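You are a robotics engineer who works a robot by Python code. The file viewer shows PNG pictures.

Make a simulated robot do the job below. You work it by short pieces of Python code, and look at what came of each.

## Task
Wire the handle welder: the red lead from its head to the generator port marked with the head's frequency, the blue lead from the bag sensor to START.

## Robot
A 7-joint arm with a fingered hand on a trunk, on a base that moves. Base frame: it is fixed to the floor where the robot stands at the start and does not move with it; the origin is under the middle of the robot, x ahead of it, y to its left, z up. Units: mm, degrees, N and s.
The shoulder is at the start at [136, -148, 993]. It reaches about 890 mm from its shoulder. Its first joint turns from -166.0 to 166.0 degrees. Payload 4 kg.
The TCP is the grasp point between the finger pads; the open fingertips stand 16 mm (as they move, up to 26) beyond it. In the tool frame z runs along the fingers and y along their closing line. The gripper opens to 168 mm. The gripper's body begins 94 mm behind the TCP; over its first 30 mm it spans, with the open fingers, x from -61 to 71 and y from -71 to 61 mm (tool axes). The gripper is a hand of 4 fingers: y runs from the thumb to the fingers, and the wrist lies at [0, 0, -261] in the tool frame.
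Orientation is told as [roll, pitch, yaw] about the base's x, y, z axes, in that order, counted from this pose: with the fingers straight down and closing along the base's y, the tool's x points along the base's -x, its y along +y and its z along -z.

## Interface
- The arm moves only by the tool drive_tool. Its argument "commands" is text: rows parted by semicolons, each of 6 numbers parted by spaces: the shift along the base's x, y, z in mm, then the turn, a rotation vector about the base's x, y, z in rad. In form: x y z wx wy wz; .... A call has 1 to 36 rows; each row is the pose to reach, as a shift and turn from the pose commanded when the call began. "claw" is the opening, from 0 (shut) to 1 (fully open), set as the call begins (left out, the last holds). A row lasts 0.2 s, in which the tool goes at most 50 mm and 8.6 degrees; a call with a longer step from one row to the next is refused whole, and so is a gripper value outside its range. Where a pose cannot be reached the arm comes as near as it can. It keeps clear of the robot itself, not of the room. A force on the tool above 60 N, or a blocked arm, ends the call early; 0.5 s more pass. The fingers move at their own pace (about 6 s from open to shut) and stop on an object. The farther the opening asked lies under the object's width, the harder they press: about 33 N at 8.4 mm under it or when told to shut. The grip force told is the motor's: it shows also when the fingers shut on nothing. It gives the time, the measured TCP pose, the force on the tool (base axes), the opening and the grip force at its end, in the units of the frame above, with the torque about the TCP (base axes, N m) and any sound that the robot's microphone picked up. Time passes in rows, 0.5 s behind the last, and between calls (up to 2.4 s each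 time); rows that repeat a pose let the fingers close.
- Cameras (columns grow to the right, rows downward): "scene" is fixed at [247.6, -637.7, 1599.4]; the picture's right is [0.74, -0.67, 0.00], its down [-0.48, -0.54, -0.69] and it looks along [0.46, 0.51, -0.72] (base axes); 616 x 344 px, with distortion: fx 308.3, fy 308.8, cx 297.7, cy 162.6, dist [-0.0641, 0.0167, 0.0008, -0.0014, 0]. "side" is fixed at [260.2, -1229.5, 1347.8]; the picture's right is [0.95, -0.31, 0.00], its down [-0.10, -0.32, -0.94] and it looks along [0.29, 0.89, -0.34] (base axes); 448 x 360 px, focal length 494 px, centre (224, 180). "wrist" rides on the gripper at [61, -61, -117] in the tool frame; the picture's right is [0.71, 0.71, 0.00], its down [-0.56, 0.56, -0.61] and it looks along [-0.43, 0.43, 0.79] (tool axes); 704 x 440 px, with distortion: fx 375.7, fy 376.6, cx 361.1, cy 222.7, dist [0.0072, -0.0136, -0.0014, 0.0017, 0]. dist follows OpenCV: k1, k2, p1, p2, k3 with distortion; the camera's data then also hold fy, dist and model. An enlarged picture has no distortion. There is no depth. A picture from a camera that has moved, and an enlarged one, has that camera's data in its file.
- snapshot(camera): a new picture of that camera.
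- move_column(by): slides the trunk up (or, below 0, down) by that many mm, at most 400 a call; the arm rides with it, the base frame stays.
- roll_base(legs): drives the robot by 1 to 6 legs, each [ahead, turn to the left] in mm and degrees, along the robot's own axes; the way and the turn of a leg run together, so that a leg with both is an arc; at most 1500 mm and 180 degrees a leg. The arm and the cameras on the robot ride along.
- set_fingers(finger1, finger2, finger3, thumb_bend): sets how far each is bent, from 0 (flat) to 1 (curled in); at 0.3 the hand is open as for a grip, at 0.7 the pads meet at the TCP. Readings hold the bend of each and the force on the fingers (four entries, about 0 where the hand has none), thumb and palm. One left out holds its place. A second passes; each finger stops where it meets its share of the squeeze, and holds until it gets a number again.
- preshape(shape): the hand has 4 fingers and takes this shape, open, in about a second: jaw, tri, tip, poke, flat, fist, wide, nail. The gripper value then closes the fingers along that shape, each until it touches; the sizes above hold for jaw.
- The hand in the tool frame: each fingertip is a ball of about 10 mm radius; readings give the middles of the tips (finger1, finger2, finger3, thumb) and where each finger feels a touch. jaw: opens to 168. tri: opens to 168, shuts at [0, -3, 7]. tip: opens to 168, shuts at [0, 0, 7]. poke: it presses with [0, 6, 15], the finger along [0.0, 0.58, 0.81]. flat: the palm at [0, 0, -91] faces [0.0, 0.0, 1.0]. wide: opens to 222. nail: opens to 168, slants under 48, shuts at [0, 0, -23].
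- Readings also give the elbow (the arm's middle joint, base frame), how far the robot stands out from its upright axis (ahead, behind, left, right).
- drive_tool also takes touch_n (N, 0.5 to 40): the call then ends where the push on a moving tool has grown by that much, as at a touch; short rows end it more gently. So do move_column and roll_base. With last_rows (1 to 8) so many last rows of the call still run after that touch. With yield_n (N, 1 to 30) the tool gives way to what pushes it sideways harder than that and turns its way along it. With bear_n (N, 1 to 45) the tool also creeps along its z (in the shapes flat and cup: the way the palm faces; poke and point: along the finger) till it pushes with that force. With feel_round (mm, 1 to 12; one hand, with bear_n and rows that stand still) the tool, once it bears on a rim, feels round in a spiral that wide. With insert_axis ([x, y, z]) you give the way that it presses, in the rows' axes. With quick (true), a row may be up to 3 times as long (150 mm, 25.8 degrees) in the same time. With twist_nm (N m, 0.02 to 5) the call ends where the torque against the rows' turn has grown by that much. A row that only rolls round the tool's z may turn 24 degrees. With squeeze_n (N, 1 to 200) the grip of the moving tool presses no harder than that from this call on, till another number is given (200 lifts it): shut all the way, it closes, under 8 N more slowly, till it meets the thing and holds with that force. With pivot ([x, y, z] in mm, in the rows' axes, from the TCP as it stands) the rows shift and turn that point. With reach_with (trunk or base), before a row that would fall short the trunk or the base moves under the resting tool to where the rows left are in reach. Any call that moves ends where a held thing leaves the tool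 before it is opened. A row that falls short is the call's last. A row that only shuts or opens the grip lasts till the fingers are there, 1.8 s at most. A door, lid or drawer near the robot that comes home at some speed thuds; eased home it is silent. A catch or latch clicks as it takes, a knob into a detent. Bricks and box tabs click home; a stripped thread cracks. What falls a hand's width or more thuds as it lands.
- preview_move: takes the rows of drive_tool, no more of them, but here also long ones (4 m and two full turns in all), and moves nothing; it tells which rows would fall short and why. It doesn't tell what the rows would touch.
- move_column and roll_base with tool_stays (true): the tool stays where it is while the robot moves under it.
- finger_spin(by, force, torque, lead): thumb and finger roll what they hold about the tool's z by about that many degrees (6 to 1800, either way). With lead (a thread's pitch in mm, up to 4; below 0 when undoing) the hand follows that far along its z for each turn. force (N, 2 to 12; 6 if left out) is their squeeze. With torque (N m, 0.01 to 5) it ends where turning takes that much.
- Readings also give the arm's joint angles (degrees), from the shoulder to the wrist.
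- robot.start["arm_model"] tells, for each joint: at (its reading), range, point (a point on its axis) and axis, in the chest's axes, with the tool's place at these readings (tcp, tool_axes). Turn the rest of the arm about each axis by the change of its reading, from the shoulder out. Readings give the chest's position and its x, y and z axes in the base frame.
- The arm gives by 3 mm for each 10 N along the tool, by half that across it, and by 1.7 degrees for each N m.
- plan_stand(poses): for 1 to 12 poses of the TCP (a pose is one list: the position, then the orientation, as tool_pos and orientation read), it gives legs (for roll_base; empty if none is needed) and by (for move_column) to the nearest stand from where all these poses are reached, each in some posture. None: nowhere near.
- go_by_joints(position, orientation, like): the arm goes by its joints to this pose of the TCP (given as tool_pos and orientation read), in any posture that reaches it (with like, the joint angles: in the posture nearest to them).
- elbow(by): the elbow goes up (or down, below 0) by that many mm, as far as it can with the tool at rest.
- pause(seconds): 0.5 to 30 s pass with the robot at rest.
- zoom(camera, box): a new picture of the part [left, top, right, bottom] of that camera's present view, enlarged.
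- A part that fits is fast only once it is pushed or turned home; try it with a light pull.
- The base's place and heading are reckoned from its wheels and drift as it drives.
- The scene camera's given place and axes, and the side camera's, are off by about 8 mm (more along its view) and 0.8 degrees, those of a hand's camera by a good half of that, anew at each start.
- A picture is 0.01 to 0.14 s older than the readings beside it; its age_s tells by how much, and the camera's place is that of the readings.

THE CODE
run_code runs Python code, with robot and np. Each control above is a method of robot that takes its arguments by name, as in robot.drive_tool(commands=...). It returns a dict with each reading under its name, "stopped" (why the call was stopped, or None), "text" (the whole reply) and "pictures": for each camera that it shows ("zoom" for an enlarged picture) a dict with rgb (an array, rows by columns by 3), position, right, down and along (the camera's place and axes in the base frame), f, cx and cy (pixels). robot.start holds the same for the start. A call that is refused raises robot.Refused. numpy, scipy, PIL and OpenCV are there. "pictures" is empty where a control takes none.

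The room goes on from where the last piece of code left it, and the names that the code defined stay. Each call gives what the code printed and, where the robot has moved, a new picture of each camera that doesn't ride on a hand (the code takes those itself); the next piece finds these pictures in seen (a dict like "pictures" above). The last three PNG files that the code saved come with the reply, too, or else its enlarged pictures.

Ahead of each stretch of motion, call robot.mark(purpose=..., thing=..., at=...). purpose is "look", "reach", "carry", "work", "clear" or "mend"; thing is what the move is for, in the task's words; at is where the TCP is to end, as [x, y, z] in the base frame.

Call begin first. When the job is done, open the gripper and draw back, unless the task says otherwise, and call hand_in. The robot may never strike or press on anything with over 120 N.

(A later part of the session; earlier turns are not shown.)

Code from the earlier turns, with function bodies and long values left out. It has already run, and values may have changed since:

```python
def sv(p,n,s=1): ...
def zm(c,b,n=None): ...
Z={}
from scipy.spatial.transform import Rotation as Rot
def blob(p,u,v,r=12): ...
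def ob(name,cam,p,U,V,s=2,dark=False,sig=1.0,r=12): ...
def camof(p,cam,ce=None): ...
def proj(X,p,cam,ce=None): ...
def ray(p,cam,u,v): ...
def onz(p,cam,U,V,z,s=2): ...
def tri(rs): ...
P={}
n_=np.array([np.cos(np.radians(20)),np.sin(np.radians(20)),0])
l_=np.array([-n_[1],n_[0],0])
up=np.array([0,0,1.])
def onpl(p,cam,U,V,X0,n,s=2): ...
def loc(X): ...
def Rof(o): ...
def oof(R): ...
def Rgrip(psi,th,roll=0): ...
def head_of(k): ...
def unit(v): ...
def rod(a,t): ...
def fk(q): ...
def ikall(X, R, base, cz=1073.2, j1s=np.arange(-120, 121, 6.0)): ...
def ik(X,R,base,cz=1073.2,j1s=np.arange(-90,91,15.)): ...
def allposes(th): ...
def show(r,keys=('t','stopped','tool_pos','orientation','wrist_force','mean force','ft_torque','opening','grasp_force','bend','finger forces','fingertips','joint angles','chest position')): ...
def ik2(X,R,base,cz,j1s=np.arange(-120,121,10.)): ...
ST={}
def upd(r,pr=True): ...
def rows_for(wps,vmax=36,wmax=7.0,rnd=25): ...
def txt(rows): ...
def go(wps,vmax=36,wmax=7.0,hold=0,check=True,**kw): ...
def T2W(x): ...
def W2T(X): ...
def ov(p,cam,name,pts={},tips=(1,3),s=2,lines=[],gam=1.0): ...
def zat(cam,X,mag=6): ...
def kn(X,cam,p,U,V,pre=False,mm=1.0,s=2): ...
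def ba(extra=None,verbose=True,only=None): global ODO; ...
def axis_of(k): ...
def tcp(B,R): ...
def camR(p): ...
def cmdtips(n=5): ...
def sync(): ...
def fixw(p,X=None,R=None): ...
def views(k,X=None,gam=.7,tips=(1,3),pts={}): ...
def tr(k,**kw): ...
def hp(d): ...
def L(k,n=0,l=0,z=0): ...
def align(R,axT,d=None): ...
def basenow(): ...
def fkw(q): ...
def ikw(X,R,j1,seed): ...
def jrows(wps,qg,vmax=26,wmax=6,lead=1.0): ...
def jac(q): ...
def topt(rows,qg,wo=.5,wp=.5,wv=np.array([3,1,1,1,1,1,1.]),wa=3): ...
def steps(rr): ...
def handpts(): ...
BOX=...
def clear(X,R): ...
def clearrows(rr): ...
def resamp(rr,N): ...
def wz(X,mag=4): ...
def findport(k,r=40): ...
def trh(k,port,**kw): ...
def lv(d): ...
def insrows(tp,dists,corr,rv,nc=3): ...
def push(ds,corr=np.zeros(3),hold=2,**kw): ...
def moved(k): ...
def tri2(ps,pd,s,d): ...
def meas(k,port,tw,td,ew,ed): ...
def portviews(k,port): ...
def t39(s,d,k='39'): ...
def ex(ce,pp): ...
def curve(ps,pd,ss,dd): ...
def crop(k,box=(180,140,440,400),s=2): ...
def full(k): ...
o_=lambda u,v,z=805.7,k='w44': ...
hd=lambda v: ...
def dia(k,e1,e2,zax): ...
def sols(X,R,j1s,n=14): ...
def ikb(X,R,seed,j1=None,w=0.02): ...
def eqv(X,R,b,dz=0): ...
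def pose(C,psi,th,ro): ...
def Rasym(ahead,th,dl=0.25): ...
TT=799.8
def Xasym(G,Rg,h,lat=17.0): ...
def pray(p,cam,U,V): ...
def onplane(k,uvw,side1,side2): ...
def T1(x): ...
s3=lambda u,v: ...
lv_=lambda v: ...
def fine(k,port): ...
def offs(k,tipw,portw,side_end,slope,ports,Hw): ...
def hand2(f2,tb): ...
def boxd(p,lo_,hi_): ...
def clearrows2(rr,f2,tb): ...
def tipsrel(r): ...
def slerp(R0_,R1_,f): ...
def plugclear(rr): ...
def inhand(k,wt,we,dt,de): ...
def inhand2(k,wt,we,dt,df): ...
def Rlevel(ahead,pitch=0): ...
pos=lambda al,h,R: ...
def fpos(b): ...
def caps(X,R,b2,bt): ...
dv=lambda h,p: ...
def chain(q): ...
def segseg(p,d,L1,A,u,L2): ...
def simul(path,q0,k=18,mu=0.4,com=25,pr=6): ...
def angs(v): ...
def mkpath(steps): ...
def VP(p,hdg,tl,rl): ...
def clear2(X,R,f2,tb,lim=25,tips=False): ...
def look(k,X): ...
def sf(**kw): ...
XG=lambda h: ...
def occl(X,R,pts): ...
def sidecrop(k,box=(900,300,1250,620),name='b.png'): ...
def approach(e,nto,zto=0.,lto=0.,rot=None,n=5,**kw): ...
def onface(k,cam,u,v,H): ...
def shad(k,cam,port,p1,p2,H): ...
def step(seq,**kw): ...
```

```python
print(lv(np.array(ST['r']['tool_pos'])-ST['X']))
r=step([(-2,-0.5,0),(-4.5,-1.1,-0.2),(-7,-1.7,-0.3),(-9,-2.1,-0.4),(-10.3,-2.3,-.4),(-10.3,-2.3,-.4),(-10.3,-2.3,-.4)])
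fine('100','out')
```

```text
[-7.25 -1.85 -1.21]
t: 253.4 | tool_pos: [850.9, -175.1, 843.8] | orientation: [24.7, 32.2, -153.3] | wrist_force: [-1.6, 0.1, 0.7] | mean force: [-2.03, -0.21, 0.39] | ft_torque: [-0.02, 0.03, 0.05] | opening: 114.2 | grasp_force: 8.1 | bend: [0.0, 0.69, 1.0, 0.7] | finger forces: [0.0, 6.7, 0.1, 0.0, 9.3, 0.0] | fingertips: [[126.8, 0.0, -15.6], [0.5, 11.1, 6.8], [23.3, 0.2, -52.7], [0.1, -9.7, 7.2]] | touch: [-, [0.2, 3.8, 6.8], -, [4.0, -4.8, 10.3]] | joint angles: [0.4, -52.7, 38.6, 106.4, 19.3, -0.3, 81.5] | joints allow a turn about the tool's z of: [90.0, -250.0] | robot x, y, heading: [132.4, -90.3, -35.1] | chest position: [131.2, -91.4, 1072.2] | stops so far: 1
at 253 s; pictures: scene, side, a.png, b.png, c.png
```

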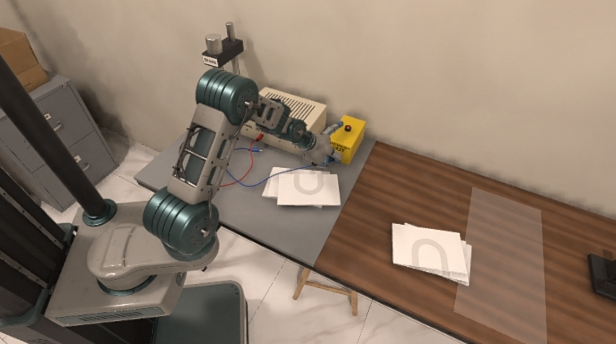

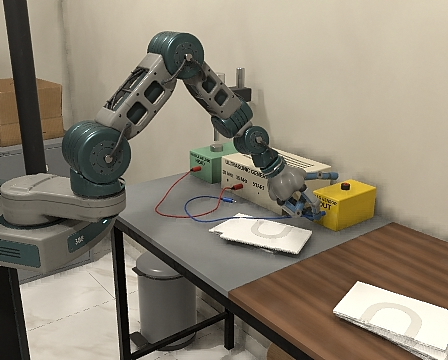

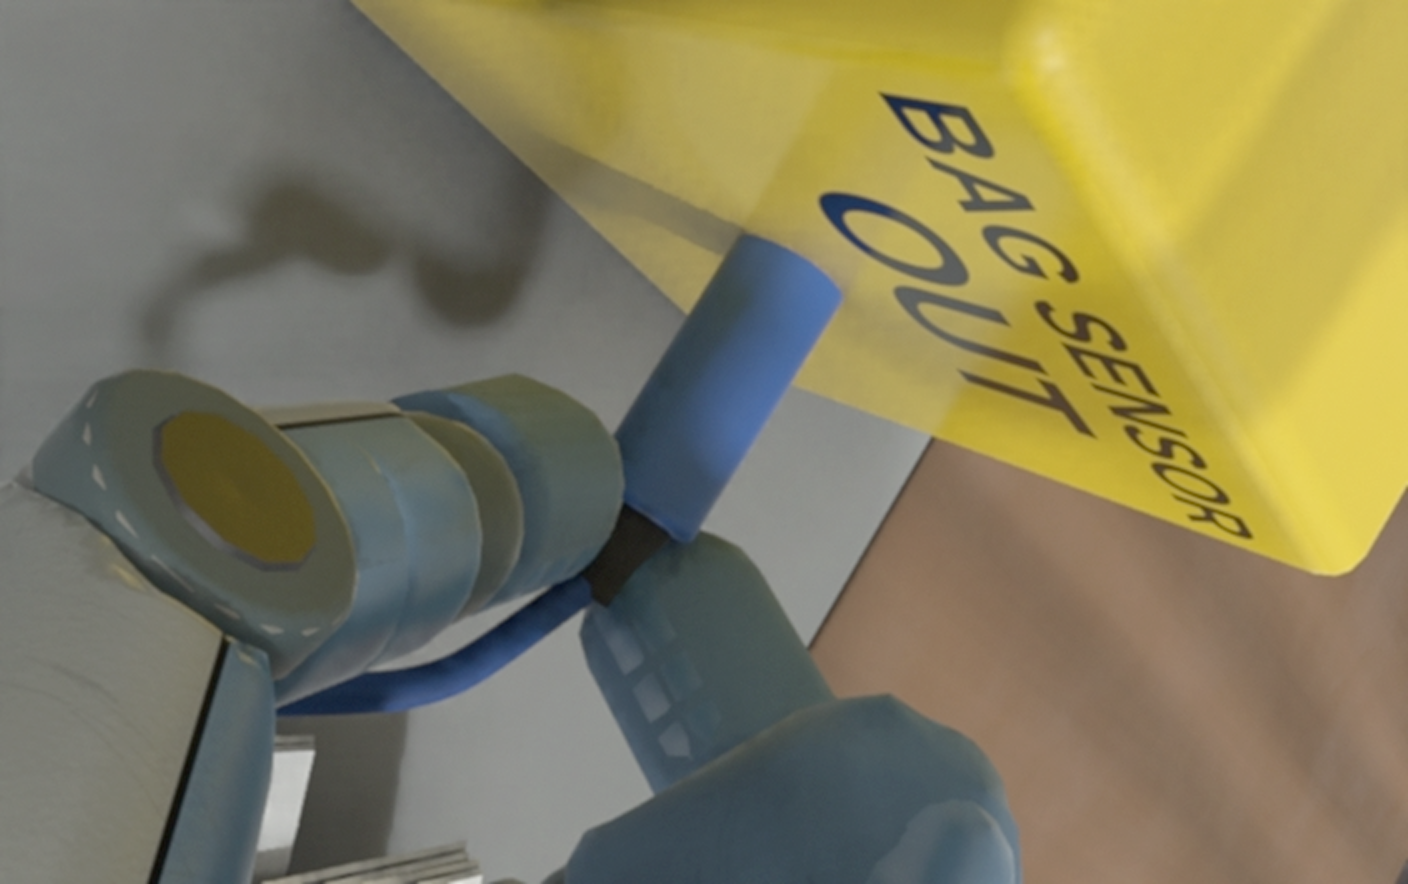

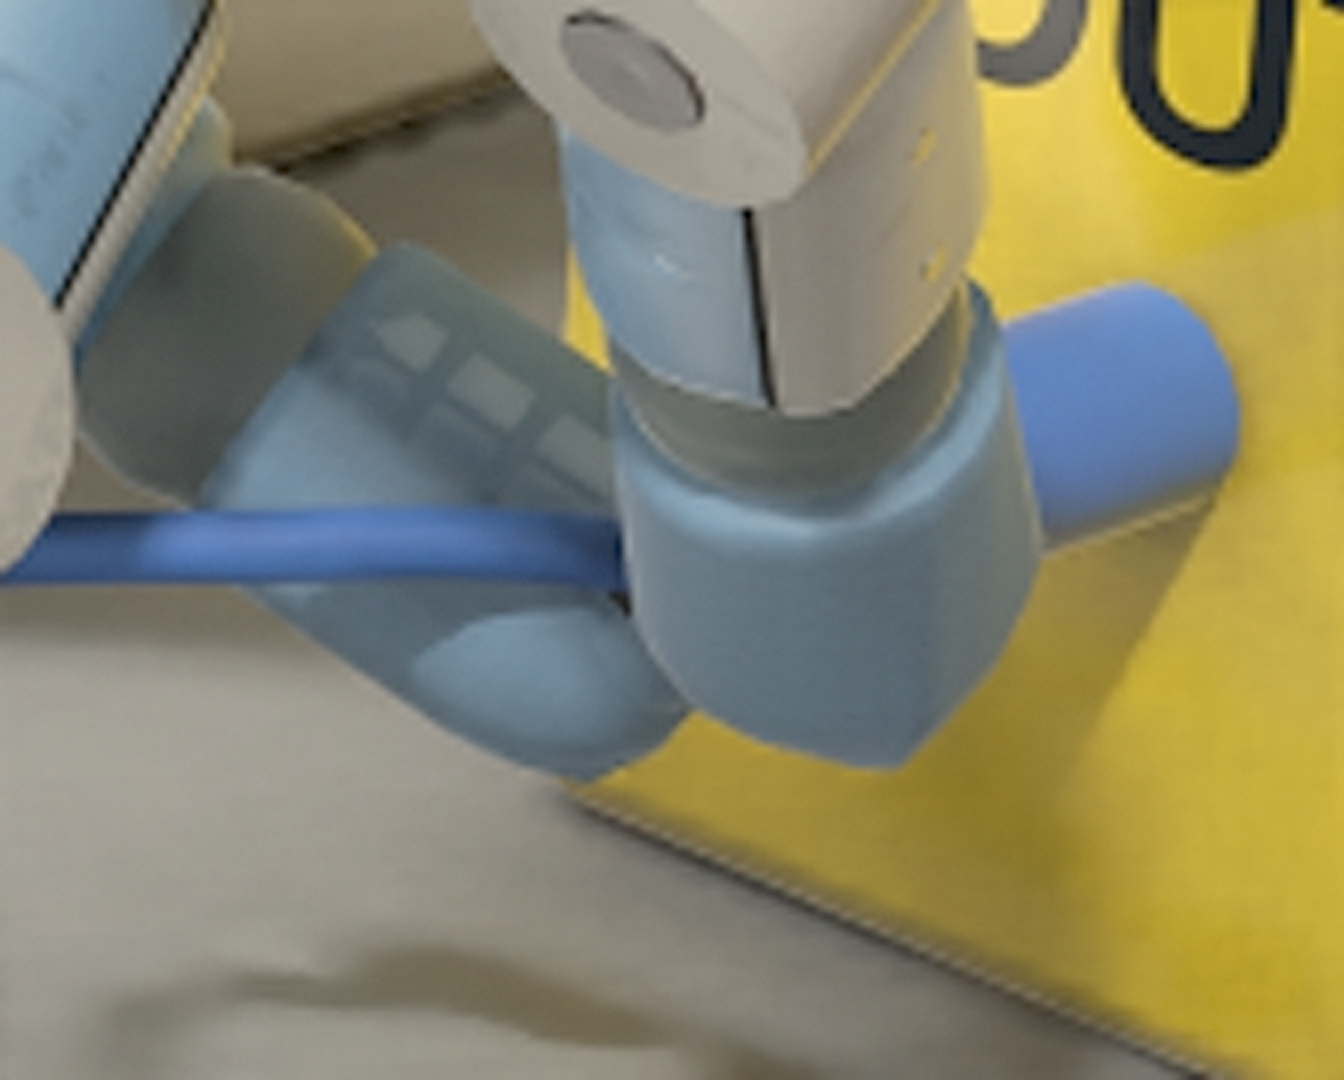

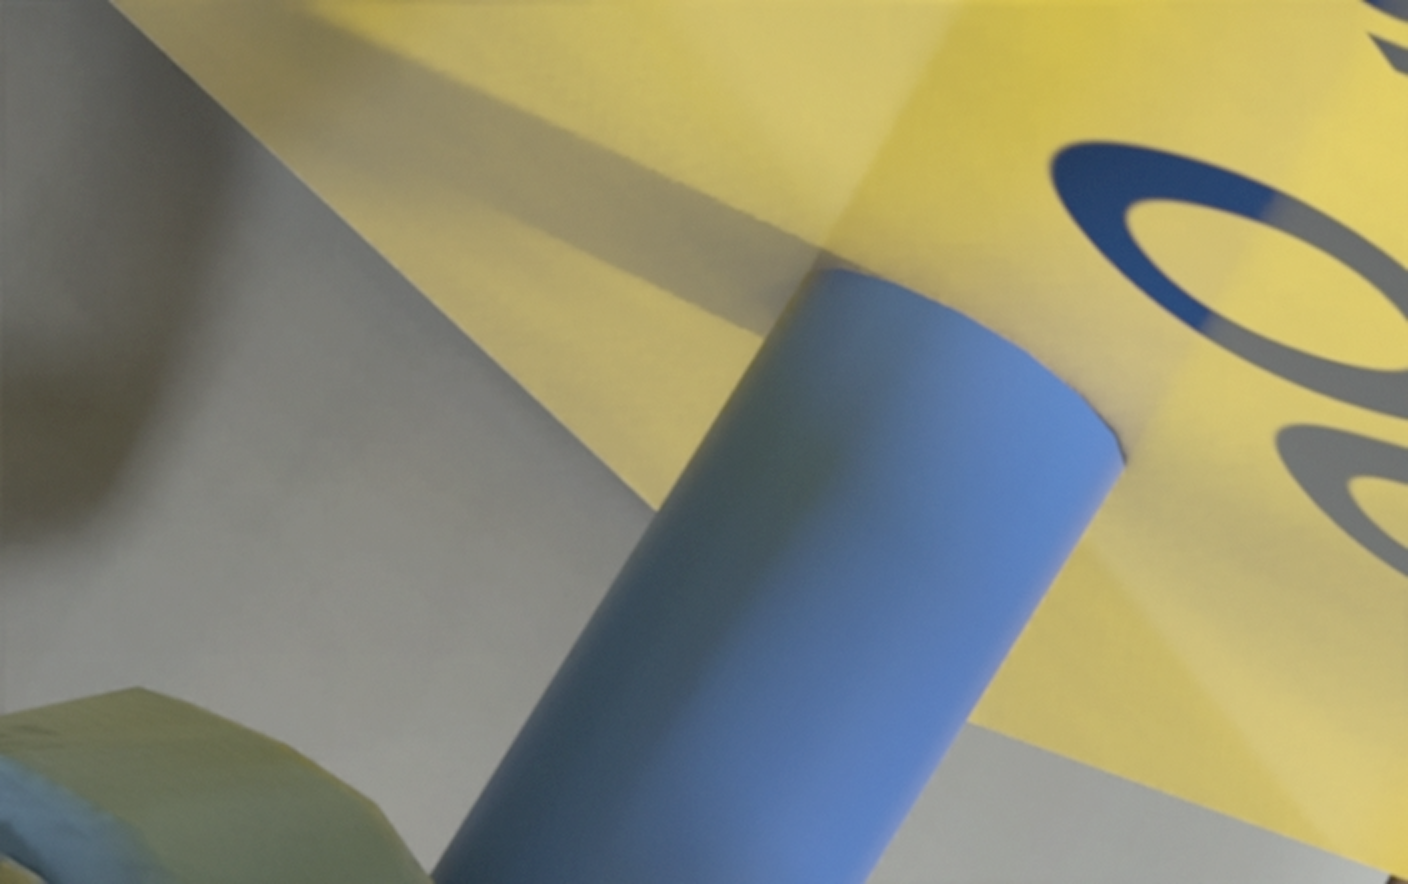

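```python
r=step([(-1.2,0,0),(-2.6,0,0),(-2.6,0,0),(-2.6,0,0)])
robot.mark(purpose='clear',thing='blue lead',at=[float(v) for v in np.round(ST['X']+[-10,10,50])])
r=sf(finger2=0.645,thumb_bend=0.645)
fine('101','out')
B1=np.array([695,70,808.])
Z['db1']=zat('side',B1,6);Z['sb1']=zat('scene',np.array([660,40,805.]),4)
ov(Z['db1'],'side','a.png',tips=(),s=3,gam=.8);ov(Z['sb1'],'scene','c.png',tips=(),gam=.8)
```

```text
t: 254.7 | tool_pos: [849.9, -178.4, 843.9] | orientation: [24.7, 32.2, -153.5] | wrist_force: [3.2, 0.9, 0.5] | mean force: [2.81, 0.28, 0.26] | ft_torque: [0.01, -0.02, 0.01] | opening: 113.9 | grasp_force: 8.4 | bend: [0.0, 0.7, 1.0, 0.69] | finger forces: [0.0, 8.9, 0.0, 0.1, 7.9, 0.1] | fingertips: [[126.8, 0.0, -15.6], [-0.2, 8.5, 6.9], [23.3, 0.2, -52.7], [0.4, -10.5, 6.4]] | touch: [-, [1.4, 1.7, 6.9], -, [1.2, -5.4, 6.8]] | joint angles: [0.6, -52.8, 38.4, 106.8, 19.4, -0.7, 81.7] | joints allow a turn about the tool's z of: [90.0, -250.0] | robot x, y, heading: [132.4, -90.2, -35.1] | chest position: [131.6, -91.3, 1072.2] | stops so far: 1
{'finger2': 0.645, 'thumb_bend': 0.645} t 255.6 bend [0.0, 0.64, 1.0, 0.63] F [0.0, 0.0, 0.1, 0.0, 0.1, 0.0] f2 [ 0.2 22.   7.7] th [ -0.1 -23.1   5.7] f3 [ 23.3   0.2 -52.7] dist 45.1 []
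at 256 s; pictures: scene, side, b.png, a.png, c.png
```

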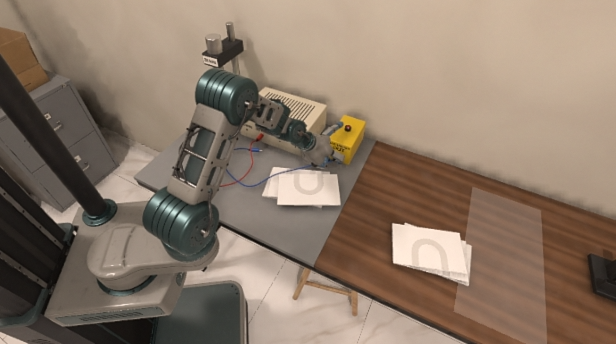

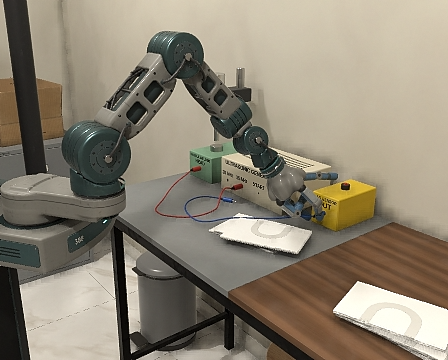

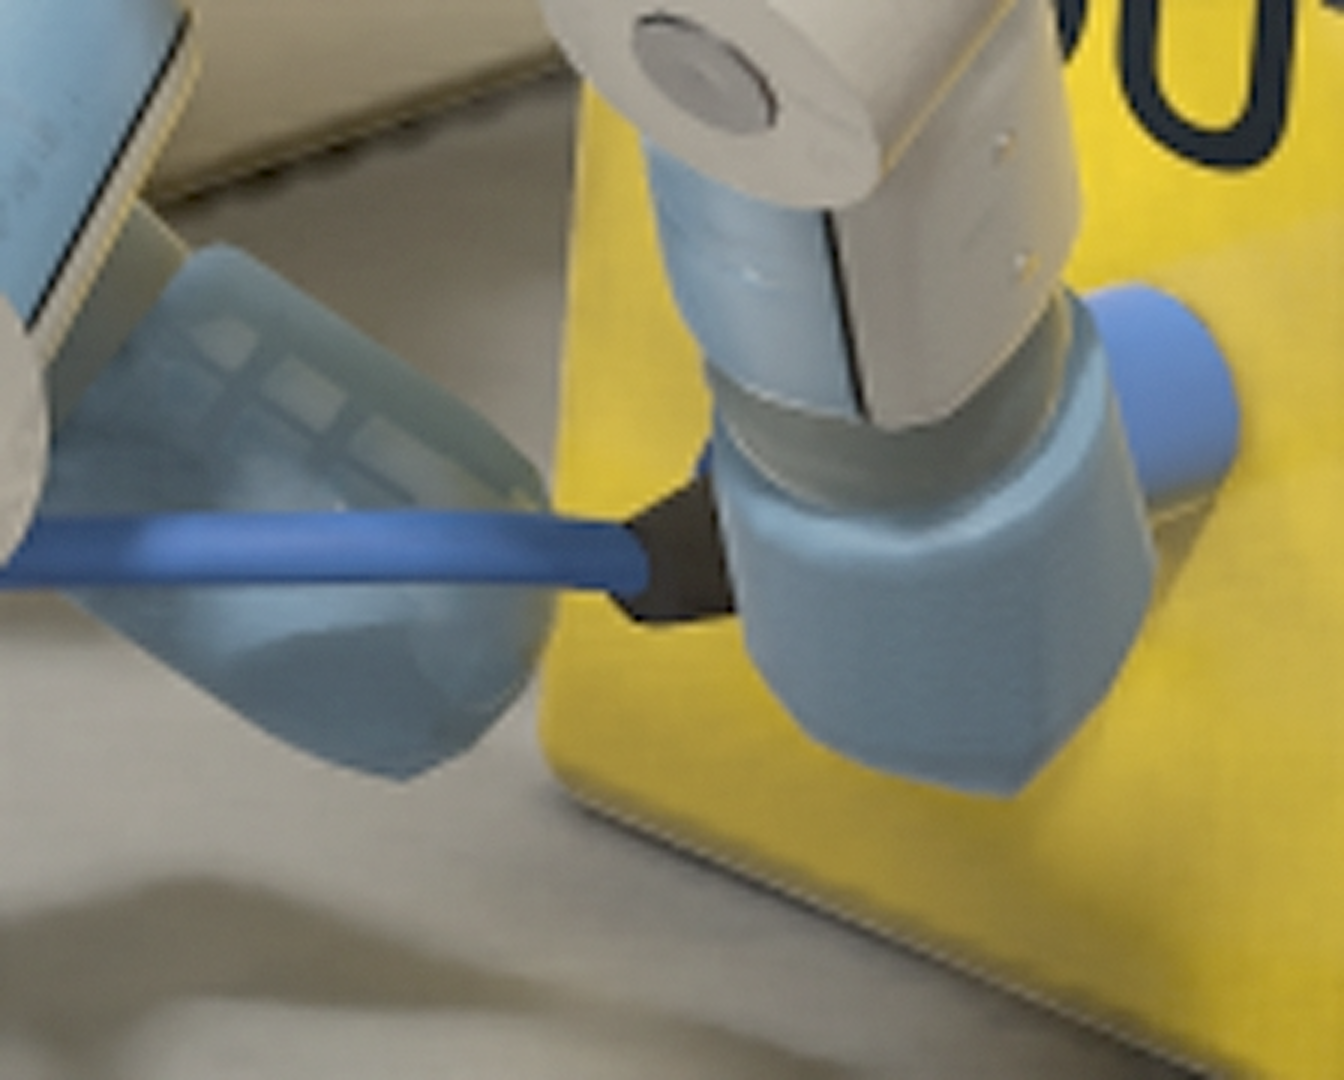

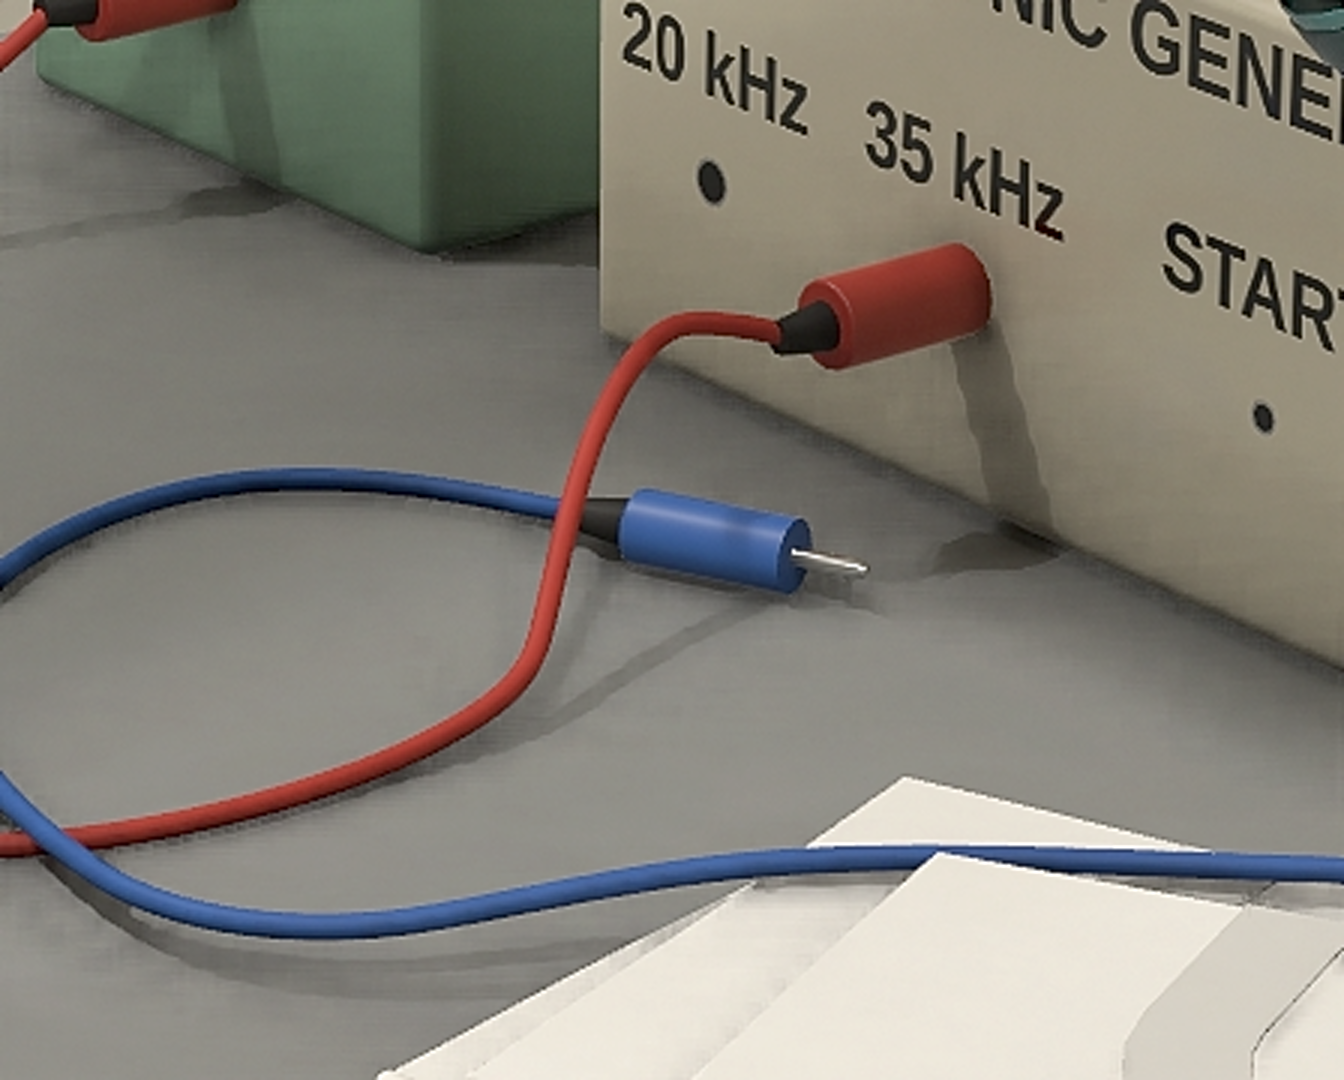

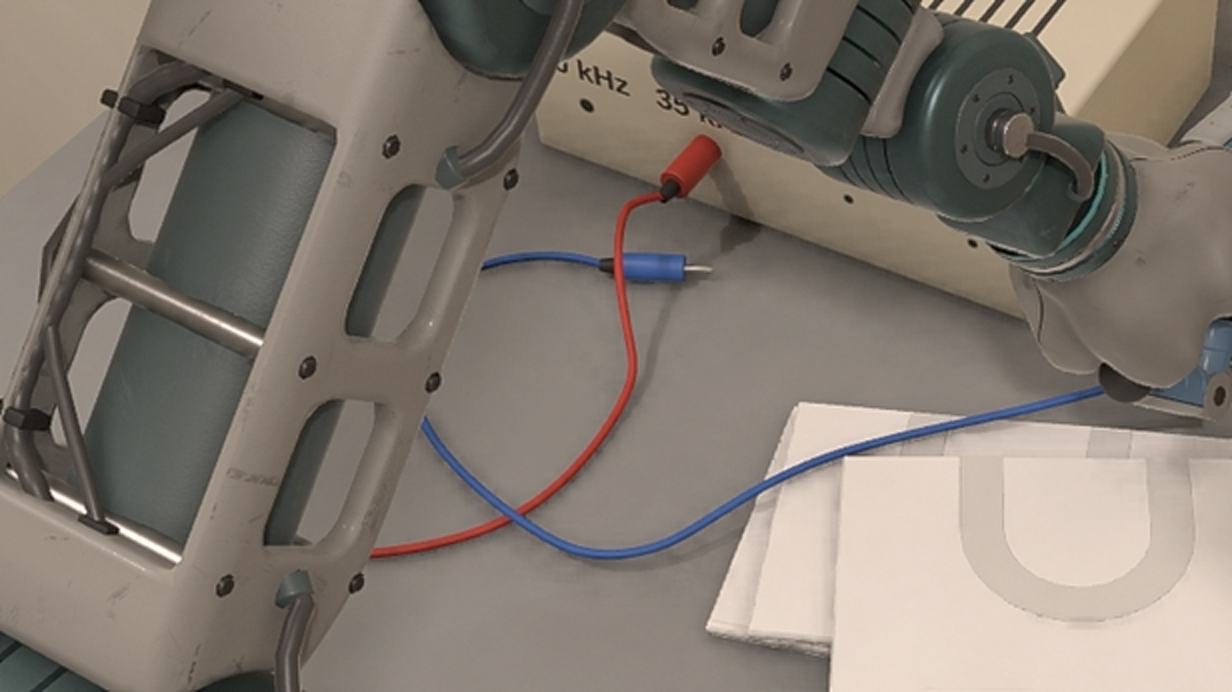

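```python
Z['db1z']=zat('side',np.array([705,60,815.]),10);Z['sb1z']=zat('scene',np.array([705,60,815.]),8)
ov(Z['db1z'],'side','a.png',tips=(),s=3,gam=.8);ov(Z['sb1z'],'scene','c.png',tips=(),gam=.8)
b1t=tr('b1',d=s3(868,568),s=(712,269));b1e=tr('b1',d=s3(575,512),s=(599,265))
print(onz(Z['db1'],'side',*s3(868,568),806.3),onz(Z['sb1'],'scene',712,269,806.3),onz(Z['sb1'],'scene',599,265,806.3),hd(b1t-b1e))
def curve(sp,dp):
    dp=np.array(dp,float);tt=np.linspace(0,len(dp)-1,300);D_=np.array([np.interp(tt,np.arange(len(dp)),dp[:,i]) for i in (0,1)]).T
    rs=[ray(Z['db1'],'side',u/3,v/3) for u,v in D_];out=[]
    for u,v in sp:
        r0=ray(Z['sb1'],'scene',u/2,v/2);c_=[tri([r0,x]) for x in rs];c_=[x for x in c_ if 795<x[0][2]<845];b_=min(c_,key=lambda x:x[1][0]);out.append(b_[0]);print(np.round(b_[0],1),b_[1],np.round(loc(b_[0]),1))
    return np.array(out)
RC=curve([(661,197),(630,206),(619,240),(622,285),(630,335),(631,375),(615,420),(580,465),(520,513)],[(780,333),(700,321),(660,335),(610,395),(575,490),(550,600),(535,660),(510,695),(440,740),(330,785),(200,818),(60,842)])
print('start',loc(P['start']),'bags',loc(onz(Z['sb1'],'scene',800,403,814.8)),loc(onz(Z['sb1'],'scene',845,457,819.8)),loc(onz(Z['sb1'],'scene',707,628,809.8)),loc(onz(Z['sb1'],'scene',1230,440,814.8)))
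print('blue cord',[np.round(loc(onz(Z['sb1'],'scene',u,v,z))) for u,v,z in ((560,257,804),(490,263,802),(425,425,802),(520,515,807),(600,553,806),(680,535,810),(780,478,817),(900,436,822),(1000,413,828),(1100,392,835))])
```

```text
[722.2   56.25 805.85] [0.35, 0.35] tool [ -28.18 -252.37  -85.77] loc [-40.73 -25.21 -32.92]
[683.75  93.37 806.72] [0.24, 0.24] tool [ -42.82 -293.85 -116.13] loc [-64.17  22.81 -32.05]
[722.26  55.47 806.3 ] [721.53  55.79 806.3 ] [684.25  93.81 806.3 ] -43.98836932510439
[714.   79.9 840.1] [0.08, 0.08] [-40.3  -0.2   1.4]
[699.1  83.4 841.4] [0.0, 0.0] [-53.1   8.2   2.6]
[684.5  73.  836.5] [0.09, 0.09] [-70.4   3.4  -2.2]
[672.7  56.8 827.2] [0.08, 0.08] [-87.   -7.8 -11.6]
[662.6  39.5 814.8] [0.09, 0.09] [-102.5  -20.6  -24. ]
[652.8  27.3 805. ] [0.01, 0.01] [-115.8  -28.7  -33.7]
[631.7  11.3 803.5] [0.05, 0.05] [-141.1  -36.5  -35.3]
[604.9   0.8 802.6] [0.12, 0.12] [-170.   -37.2  -36.1]
[569.9  -3.7 802. ] [0.17, 0.17] [-204.3  -29.4  -36.7]
start [ -0.11 -76.79  -0.01] bags [-103.45 -109.92  -23.97] [-125.83 -145.6   -18.97] [-225.04 -137.11  -28.97] [ -36.89 -286.39  -23.97]
blue cord [array([-66.,  44., -35.]), array([-82.,  72., -37.]), array([-181.,   37.,  -37.]), array([-208.,  -33.,  -32.]), array([-210.,  -74.,  -33.]), array([-188., -101.,  -29.]), array([-147., -126.,  -22.]), array([-106., -162.,  -17.]), array([ -79., -196.,  -11.]), array([ -54., -232.,   -4.])]
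at 256 s; pictures: a.png, c.png
```

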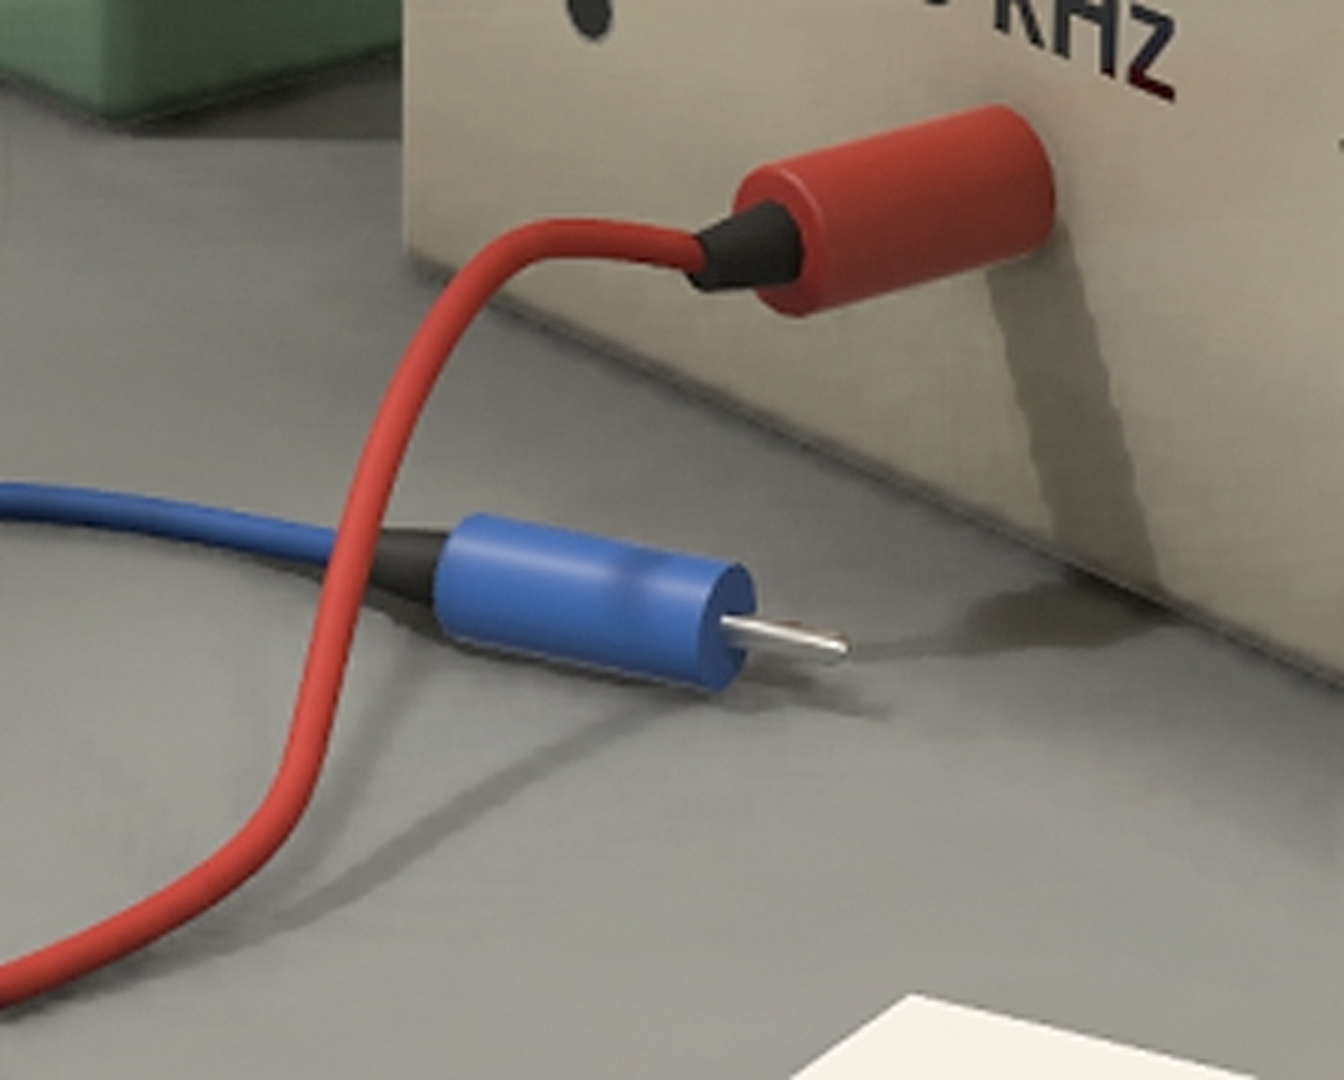

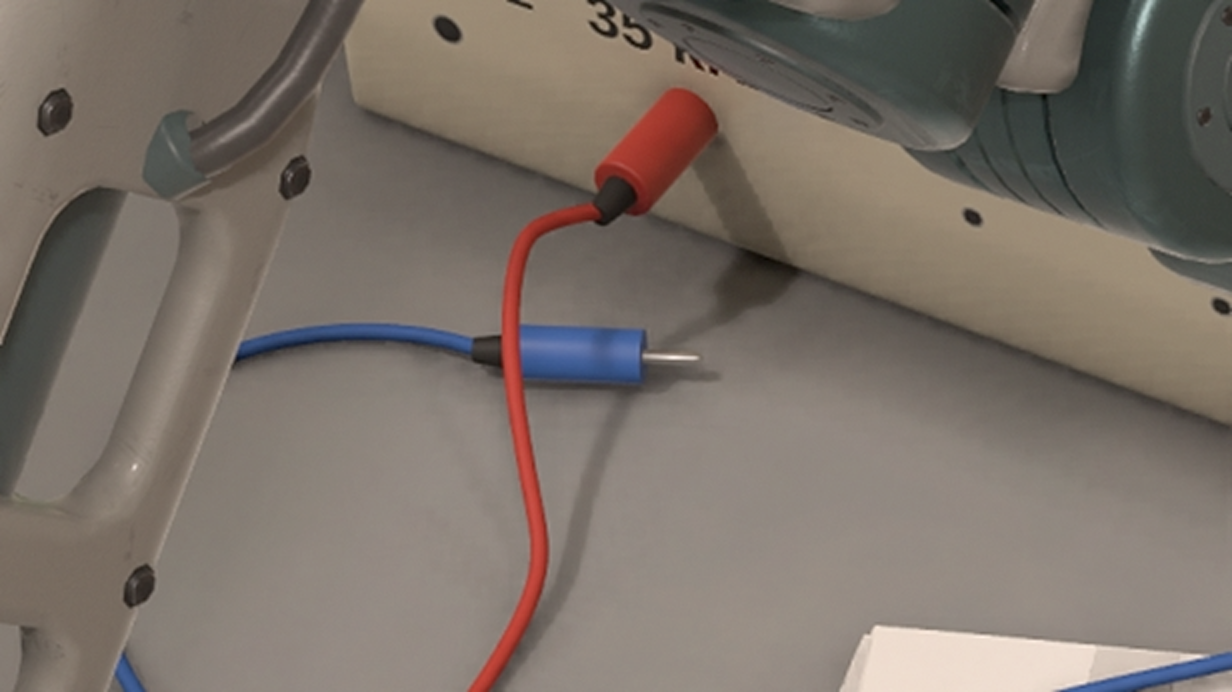

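```python
def LW(n,l,h): return np.array([*(P['k35']+n*n_+l*l_)[:2],TT+h])
def WL(X): v=np.array(X)-P['k35'];return np.array([v@n_,v@l_,X[2]-TT])
def fing(b):
    rho=np.interp(b,[0,0.3,0.7,0.74,0.775,0.8,1.0],[126.8,94,10,3,-4,-7.6,-23.3]);z=np.interp(b,[0,0.3,0.7,0.74,0.775,0.8,1.0],[-15.6,7,7,2,-4.3,-11.3,-52.7])
    h=np.interp(rho,[-24,-4.6,17,40,50,60,94,126.8],[34,44.2,55,71,77,82,90,88]);return rho,z,h,-100+np.sqrt(58.5**2-(h-47)**2)
DIRS=np.array([[1,0,0],[0,1,0],[-1,0,0],[0,-1,0.]]);EZ=np.array([0,0,1.])
def hand3(bs):
    pts=[];tag=[]
    for nm,e,b in zip(('f1','f2','f3','th'),DIRS,bs):
        rho,z,h,hz=fing(b);T_=rho*e+z*EZ;H_=h*e+hz*EZ;B_=47*e-100*EZ;ax=np.cross(e,EZ)
        pts.append([*T_,10]);tag.append(nm+'tip')
        for s_ in np.linspace(0.12,1,8): pts.append([*(T_*(1-s_)+H_*s_),10.8]);tag.append(nm)
        for s_ in np.linspace(0,1,7): pts.append([*(H_*(1-s_)+B_*s_),11]);tag.append(nm)
        for sg in (-12,0,12):
            for an in np.linspace(0,2*np.pi,12,endpoint=False): pts.append([*(H_+sg*ax+10*(np.cos(an)*EZ+np.sin(an)*e)),0]);tag.append(nm+'hub')
    for c in ((47,0),(-47,0),(0,47),(0,-47),(35,35),(35,-35),(-35,35),(-35,-35)): pts.append([*c,-108,18]);tag.append('palm')
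    pts.append([70,-70,-130,20]);tag.append('cam')
    for z in (-140,-180,-220,-261): pts.append([0,0,z,48]);tag.append('wr')
    return np.array(pts),np.array(tag)
RCd=np.array([np.interp(np.linspace(0,8,60),np.arange(9),RC[:,i]) for i in range(3)]).T
BC=np.array([LW(*x) for x in ((-147,-126,17),(-106,-162,22),(-79,-196,28),(-54,-232,35),(-15,-280,39),(0,-291,39),(40,-291,39))]);BCd=np.array([np.interp(np.linspace(0,6,60),np.arange(7),BC[:,i]) for i in range(3)]).T
bu=unit(LW(-36.9,-286.4,0)-LW(-103.5,-109.9,0));bw=np.cross(bu,up)
def clear3(X,R,bs,lim=20):
    hp_,tag=hand3(bs);W=X+hp_[:,:3]@R.T;rad=hp_[:,3];Lc=(W-P['k35'])@np.array([n_,l_,up]).T
    D={k:boxd(Lc,*BOX[k])-rad for k in ('gen','sens','lamp','weld')}
    D['bags']=boxd((W-LW(-103.5,-109.9,0))@np.array([bu,bw,up]).T,(0,0,0),(215,150,17))-rad
    D['table']=np.where(np.char.endswith(tag,'tip'),99,W[:,2]-TT-rad)
    D['redplug']=np.linalg.norm(Lc-np.c_[np.clip(Lc[:,0],-35,0),np.zeros((len(Lc),2))],axis=1)-7-rad
    D['redcord']=np.linalg.norm(W[:,None]-RCd[None],axis=2).min(1)-2-rad
    D['bluecord']=np.linalg.norm(W[:,None]-BCd[None],axis=2).min(1)-2-rad
    return {k:(round(float(d.min()),1),str(tag[np.argmin(d)])) for k,d in D.items() if d.min()<lim}
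def clearrows3(rr,bs,lim=20):
    m={}
    for i,w in enumerate(rr):
        w=np.array(w)
        for k,v in clear3(ST['X']+w[:3],Rot.from_rotvec(w[3:]).as_matrix()@ST['R'],bs,lim).items():
            if k not in m or v[0]<m[k][0]: m[k]=(*v,i)
    return m
print(bw@n_)
qn=np.array(ST['r']['joint angles']);a1=unit((b1t-b1e)*[1,1,0])
for psi,tl,rl,b2 in ((65,45,0,.57),(70,45,0,.55),(70,48,-3,.55),(75,45,-3,.52),(75,48,-5,.55),(80,45,-5,.52),(70,42,-3,.55)):
  for lf in (-6,-10):
    Rv=Rgrip(20+psi,tl,rl);rho=fing(b2)[0]
    nf=-40.7+(lf+25.2)*(-0.489)+18.5/0.898
    Xv=LW(nf,lf,12.2+(rho+19)*np.sin(np.radians(-rl)))-Rv@[0,rho,7]
    sol=ikb(Xv,Rv,qn);print(psi,tl,rl,b2,lf,'C',np.round(WL(Xv+Rv@[0,0,7]),1),'behind',round((b1t-LW(nf,lf,6))@a1,1),clear3(Xv,Rv,(0,b2,1,.657),15),np.round(sol[0]),round(sol[1],1))
for hg in (-38,-30,-20):
    Rv=Rgrip(hg,12,0);Xv=LW(-79,-70,12.5)-Rv@[0,0,7];sol=ikb(Xv,Rv,qn);print(hg,np.round(sol[0]),round(sol[1],1),clear3(Xv,Rv,(.62,.657,1,.657),25),clear3(Xv,Rv,(0,.68,1,.68),15))
```

```text
-0.9356083263244827
65 45 0 0.57 -6 C [-63.3   9.8  12.2] behind 12.3 {'gen': (3.5, 'f2hub'), 'table': (5.6, 'th'), 'redplug': (7.1, 'f2'), 'redcord': (10.1, 'th')} [  9. -56.  51.  99. -43.  11.  34.] 0.0
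65 45 0 0.57 -10 C [-61.3   5.8  12.2] behind 7.9 {'gen': (1.6, 'f2hub'), 'table': (5.6, 'th'), 'redplug': (9.4, 'f2'), 'redcord': (5.7, 'th')} [  9. -56.  51.  98. -44.  11.  33.] 0.0
70 45 0 0.55 -6 C [-68.5   8.2  12.2] behind 12.3 {'gen': (1.7, 'f2hub'), 'table': (5.6, 'th'), 'redplug': (6.8, 'f2'), 'redcord': (8.9, 'th')} [  8. -54.  52.  96. -46.  15.  30.] 0.0
70 45 0 0.55 -10 C [-66.5   4.2  12.2] behind 7.9 {'gen': (-0.3, 'f2hub'), 'table': (5.6, 'th'), 'redplug': (9.3, 'f2'), 'redcord': (4.6, 'th')} [  8. -53.  52.  95. -46.  16.  30.] 0.0
70 48 -3 0.55 -6 C [-68.4   8.2  13.2] behind 12.3 {'gen': (4.6, 'f2hub'), 'table': (5.1, 'th'), 'redplug': (4.6, 'f2'), 'redcord': (9.1, 'th')} [ 10. -56.  53.  96. -48.  11.  27.] 0.0
70 48 -3 0.55 -10 C [-66.5   4.2  13.2] behind 7.9 {'gen': (2.7, 'f2hub'), 'table': (5.1, 'th'), 'redplug': (6.9, 'f2'), 'redcord': (4.9, 'th')} [ 10. -55.  54.  96. -48.  12.  27.] 0.0
75 45 -3 0.52 -6 C [-75.6   6.4  13.2] behind 12.3 {'gen': (3.4, 'f2hub'), 'table': (5.3, 'th'), 'redplug': (3.8, 'f2'), 'redcord': (9.4, 'th')} [  9. -54.  52.  95. -47.  17.  25.] 0.0
75 45 -3 0.52 -10 C [-73.6   2.4  13.2] behind 7.9 {'gen': (1.5, 'f2hub'), 'table': (5.3, 'th'), 'redplug': (6.2, 'f2'), 'redcord': (5.0, 'th')} [  8. -53.  53.  94. -47.  18.  25.] 0.0
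75 48 -5 0.55 -6 C [-69.4   4.7  13.9] behind 12.3 {'gen': (2.7, 'f2'), 'table': (4.9, 'th'), 'redplug': (2.6, 'f2'), 'redcord': (4.7, 'th')} [ 10. -54.  55.  93. -50.  15.  23.] 0.0
75 48 -5 0.55 -10 C [-67.5   0.7  13.9] behind 7.9 {'gen': (0.7, 'f2'), 'table': (4.9, 'th'), 'redplug': (5.1, 'f2'), 'redcord': (0.5, 'th')} [ 10. -53.  55.  93. -50.  16.  23.] 0.0
80 45 -5 0.52 -6 C [-76.4   2.3  13.9] behind 12.3 {'gen': (1.4, 'f2'), 'table': (5.2, 'th'), 'redplug': (1.7, 'f2'), 'redcord': (4.6, 'th')} [  8. -52.  54.  92. -49.  21.  21.] 0.0
80 45 -5 0.52 -10 C [-74.4  -1.7  13.9] behind 7.9 {'gen': (-0.5, 'f2'), 'table': (5.2, 'th'), 'redplug': (4.2, 'f2'), 'redcord': (0.3, 'th')} [  8. -51.  54.  91. -50.  21.  21.] 0.0
70 42 -3 0.55 -6 C [-68.4   8.2  13.2] behind 12.3 {'gen': (3.2, 'f2hub'), 'table': (5.6, 'th'), 'redplug': (3.6, 'f2'), 'redcord': (9.5, 'th')} [  8. -56.  49.  99. -41.  14.  29.] 0.0
70 42 -3 0.55 -10 C [-66.5   4.2  13.2] behind 7.9 {'gen': (1.2, 'f2hub'), 'table': (5.6, 'th'), 'redplug': (6.2, 'f2'), 'redcord': (5.2, 'th')} [  8. -56.  49.  98. -42.  14.  29.] 0.0
-38 [-19. -52.  33. 108.  14.  35. 155.] 0.0 {'gen': (21.9, 'thhub'), 'bags': (17.3, 'f2'), 'table': (7.5, 'f2'), 'redplug': (15.8, 'thhub'), 'redcord': (20.4, 'thhub')} {'gen': (5.8, 'f1tip'), 'table': (7.4, 'f2')}
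-30 [-18. -53.  32. 110.  13.  33. 148.] 0.0 {'bags': (14.0, 'f2'), 'table': (7.5, 'f2'), 'redplug': (13.3, 'thhub'), 'redcord': (15.8, 'thhub')} {'gen': (-7.7, 'f1tip'), 'table': (7.4, 'f2')}
-20 [-16. -54.  31. 111.  11.  30. 139.] 0.0 {'bags': (10.9, 'f2'), 'table': (7.5, 'f2'), 'redplug': (15.5, 'th'), 'redcord': (15.6, 'thhub')} {'gen': (-22.4, 'f1tip'), 'bags': (13.6, 'f2'), 'table': (7.4, 'f2')}
at 256 s; pictures: none, as the robot has not moved
```

```python
b2=0.535;psi=76;Rd=Rgrip(20+psi,45,-5);rho=fing(b2)[0];lf=-9;nf=-40.7+(lf+25.2)*(-0.489)+18.0/0.898
Xd=LW(nf,lf,12.4+(rho+19)*np.sin(np.radians(5)))-Rd@[0,rho,7];print(WL(Xd+Rd@[0,0,7]),WL(Xd+Rd@[0,rho,7]),WL(Xd+Rd@[0,-19,7]),clear3(Xd,Rd,(0,b2,1,.657),15))
Rd=Rgrip(20+74,46,-2.5);Xd=LW(nf,lf,12.4+(rho+19)*np.sin(np.radians(2.5)))-Rd@[0,rho,7];print(WL(Xd+Rd@[0,0,7]),WL(Xd+Rd@[0,rho,7]),WL(Xd+Rd@[0,-19,7]),clear3(Xd,Rd,(0,b2,1,.657),15))
for dl,dh,dn_ in ((-10,8,0),(-20,14,-1),(-30,14,-3),(-45,16,-6)):
    Xp=Xd+dl*l_+dh*up+dn_*n_;print(dl,dh,clear3(Xp,Rd,(0,b2,1,.657),15))
Xp=Xd-42*l_+14*up-6*n_
Rm=slerp(ST['R'],Rd,0.45)
wps=[(ST['X']+38*up+8*l_-8*n_,slerp(ST['R'],Rd,0.05)),(LW(-50,-200,95)-Rm@[0,0,7],Rm),(Xp-30*l_+30*up-4*n_,Rd),(Xp,Rd)]
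rr=rows_for(wps,30,7);print(len(rr),clearrows3(rr,(0,b2,1,.645)));print(robot.preview_move(commands=txt(rr))['text'])
```

```text
[-71.74   1.76  14.06] [-28.58  -9.    17.95] [-90.1    6.34  12.4 ] {'gen': (2.1, 'f2hub'), 'table': (5.4, 'th'), 'redplug': (3.7, 'f2'), 'redcord': (3.2, 'th')}
[-71.46   3.3   13.23] [-28.58  -9.    15.18] [-89.7    8.53  12.4 ] {'gen': (1.6, 'f2hub'), 'table': (5.5, 'th'), 'redplug': (6.1, 'f2'), 'redcord': (4.9, 'th')}
-10 8 {'gen': (1.6, 'f2hub'), 'table': (13.5, 'th'), 'redplug': (7.7, 'f2tip'), 'redcord': (-4.7, 'th')}
-20 14 {'gen': (2.6, 'f2hub'), 'redplug': (13.6, 'f2tip'), 'redcord': (-9.8, 'thtip')}
-30 14 {'gen': (4.6, 'f2hub'), 'redcord': (-2.8, 'thtip')}
-45 16 {'gen': (7.6, 'f2hub'), 'redcord': (9.7, 'thtip')}
17 {'lamp': (16.5, 'f1tip', 0), 'bluecord': (7.9, 'thtip', 0), 'gen': (7.6, 'f2hub', 16), 'bags': (15.1, 'f3', 16), 'redcord': (5.1, 'thtip', 16), 'table': (19.4, 'th', 16)}
every row is in reach
fingertips at the last pose, as now bent (base frame): [[683.0, 102.0, 934.0], [714.0, 32.0, 828.0], [692.0, 4.0, 885.0], [669.0, 29.0, 827.0]]
at 256 s; pictures: scene, side
```

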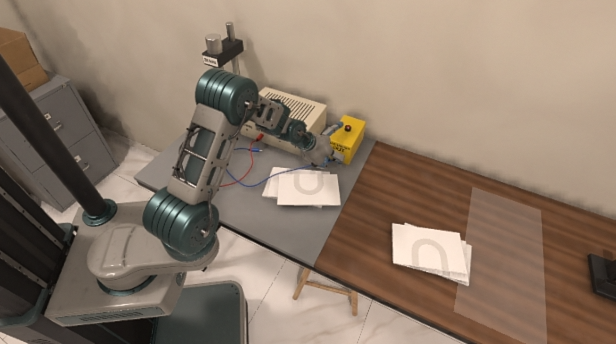

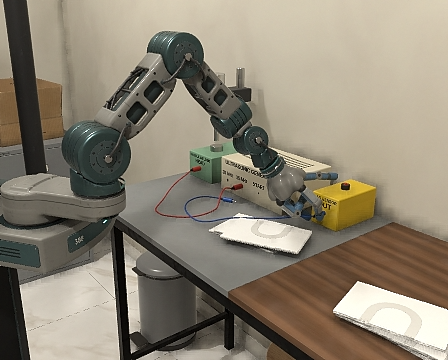

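```python
r=sf(finger2=b2,thumb_bend=0.655)
robot.mark(purpose='reach',thing='blue lead',at=[float(v) for v in np.round(Xd)])
Xd=LW(-28.8,-10,15.1)-Rd@[0,rho,7]
Xp=Xd-46*l_+8*up-4*n_
wps=[(ST['X']+38*up+8*l_-8*n_,slerp(ST['R'],Rd,0.05)),(LW(-50,-200,95)-Rm@[0,0,7],Rm),(Xp-28*l_+32*up-5*n_,Rd),(Xp,Rd)]
rr=rows_for(wps,30,7);print(len(rr),clearrows3(rr,(0,b2,1,.655)))
r=go(wps,30,7);sync()
def look2(k,X=None):
    X=LW(-65,-15,15) if X is None else X
    Z['d'+k]=zat('side',X,7);Z['s'+k]=zat('scene',X,5);Z['w'+k]=fixw(zm('wrist',[160,30,630,324]))
    for c in 'wds': Z[c+k]['X']=ST['X'].copy(); Z[c+k]['R']=ST['R'].copy()
    ov(Z['w'+k],'wrist','a.png',tips=(1,3),gam=0.7);ov(Z['d'+k],'side','b.png',tips=(),s=3,gam=0.8);ov(Z['s'+k],'scene','c.png',tips=(),gam=.8)
look2('102')
```

```text
{'finger2': 0.535, 'thumb_bend': 0.655} t 256.6 bend [0.0, 0.53, 1.0, 0.65] F [0.1, 0.0, 0.0, 0.0, 0.0, 0.1] f2 [-0.7 43.4  6.5] th [  0.2 -20.6   6.5] f3 [ 23.3   0.2 -52.7] dist 64.0 []
17 {'lamp': (16.5, 'f1tip', 0), 'bluecord': (6.3, 'thtip', 0), 'gen': (5.8, 'f2hub', 16), 'bags': (8.6, 'f3hub', 16), 'table': (13.4, 'th', 16), 'redcord': (8.3, 'thtip', 16)}
t: 260.5 | tool_pos: [695.1, 21.0, 827.1] | orientation: [3.6, 45.9, -83.4] | wrist_force: [-0.8, 0.0, -0.1] | ft_torque: [0.04, 0.01, -0.02] | opening: 115.0 | grasp_force: 0.0 | bend: [0.0, 0.53, 1.0, 0.65] | finger forces: [0.0, 0.0, 0.1, 0.1, 0.0, 0.0] | fingertips: [[126.8, 0.0, -15.6], [-0.1, 46.3, 6.3], [23.3, 0.2, -52.7], [0.2, -20.6, 6.5]] | joint angles: [8.9, -46.7, 52.7, 93.7, -50.8, 22.0, 22.6] | joints allow a turn about the tool's z of: [160.0, -240.0] | robot x, y, heading: [132.4, -90.2, -35.1] | chest position: [131.2, -91.4, 1072.2] | stops so far: 1
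at 260 s; pictures: scene, side, a.png, b.png, c.png
```

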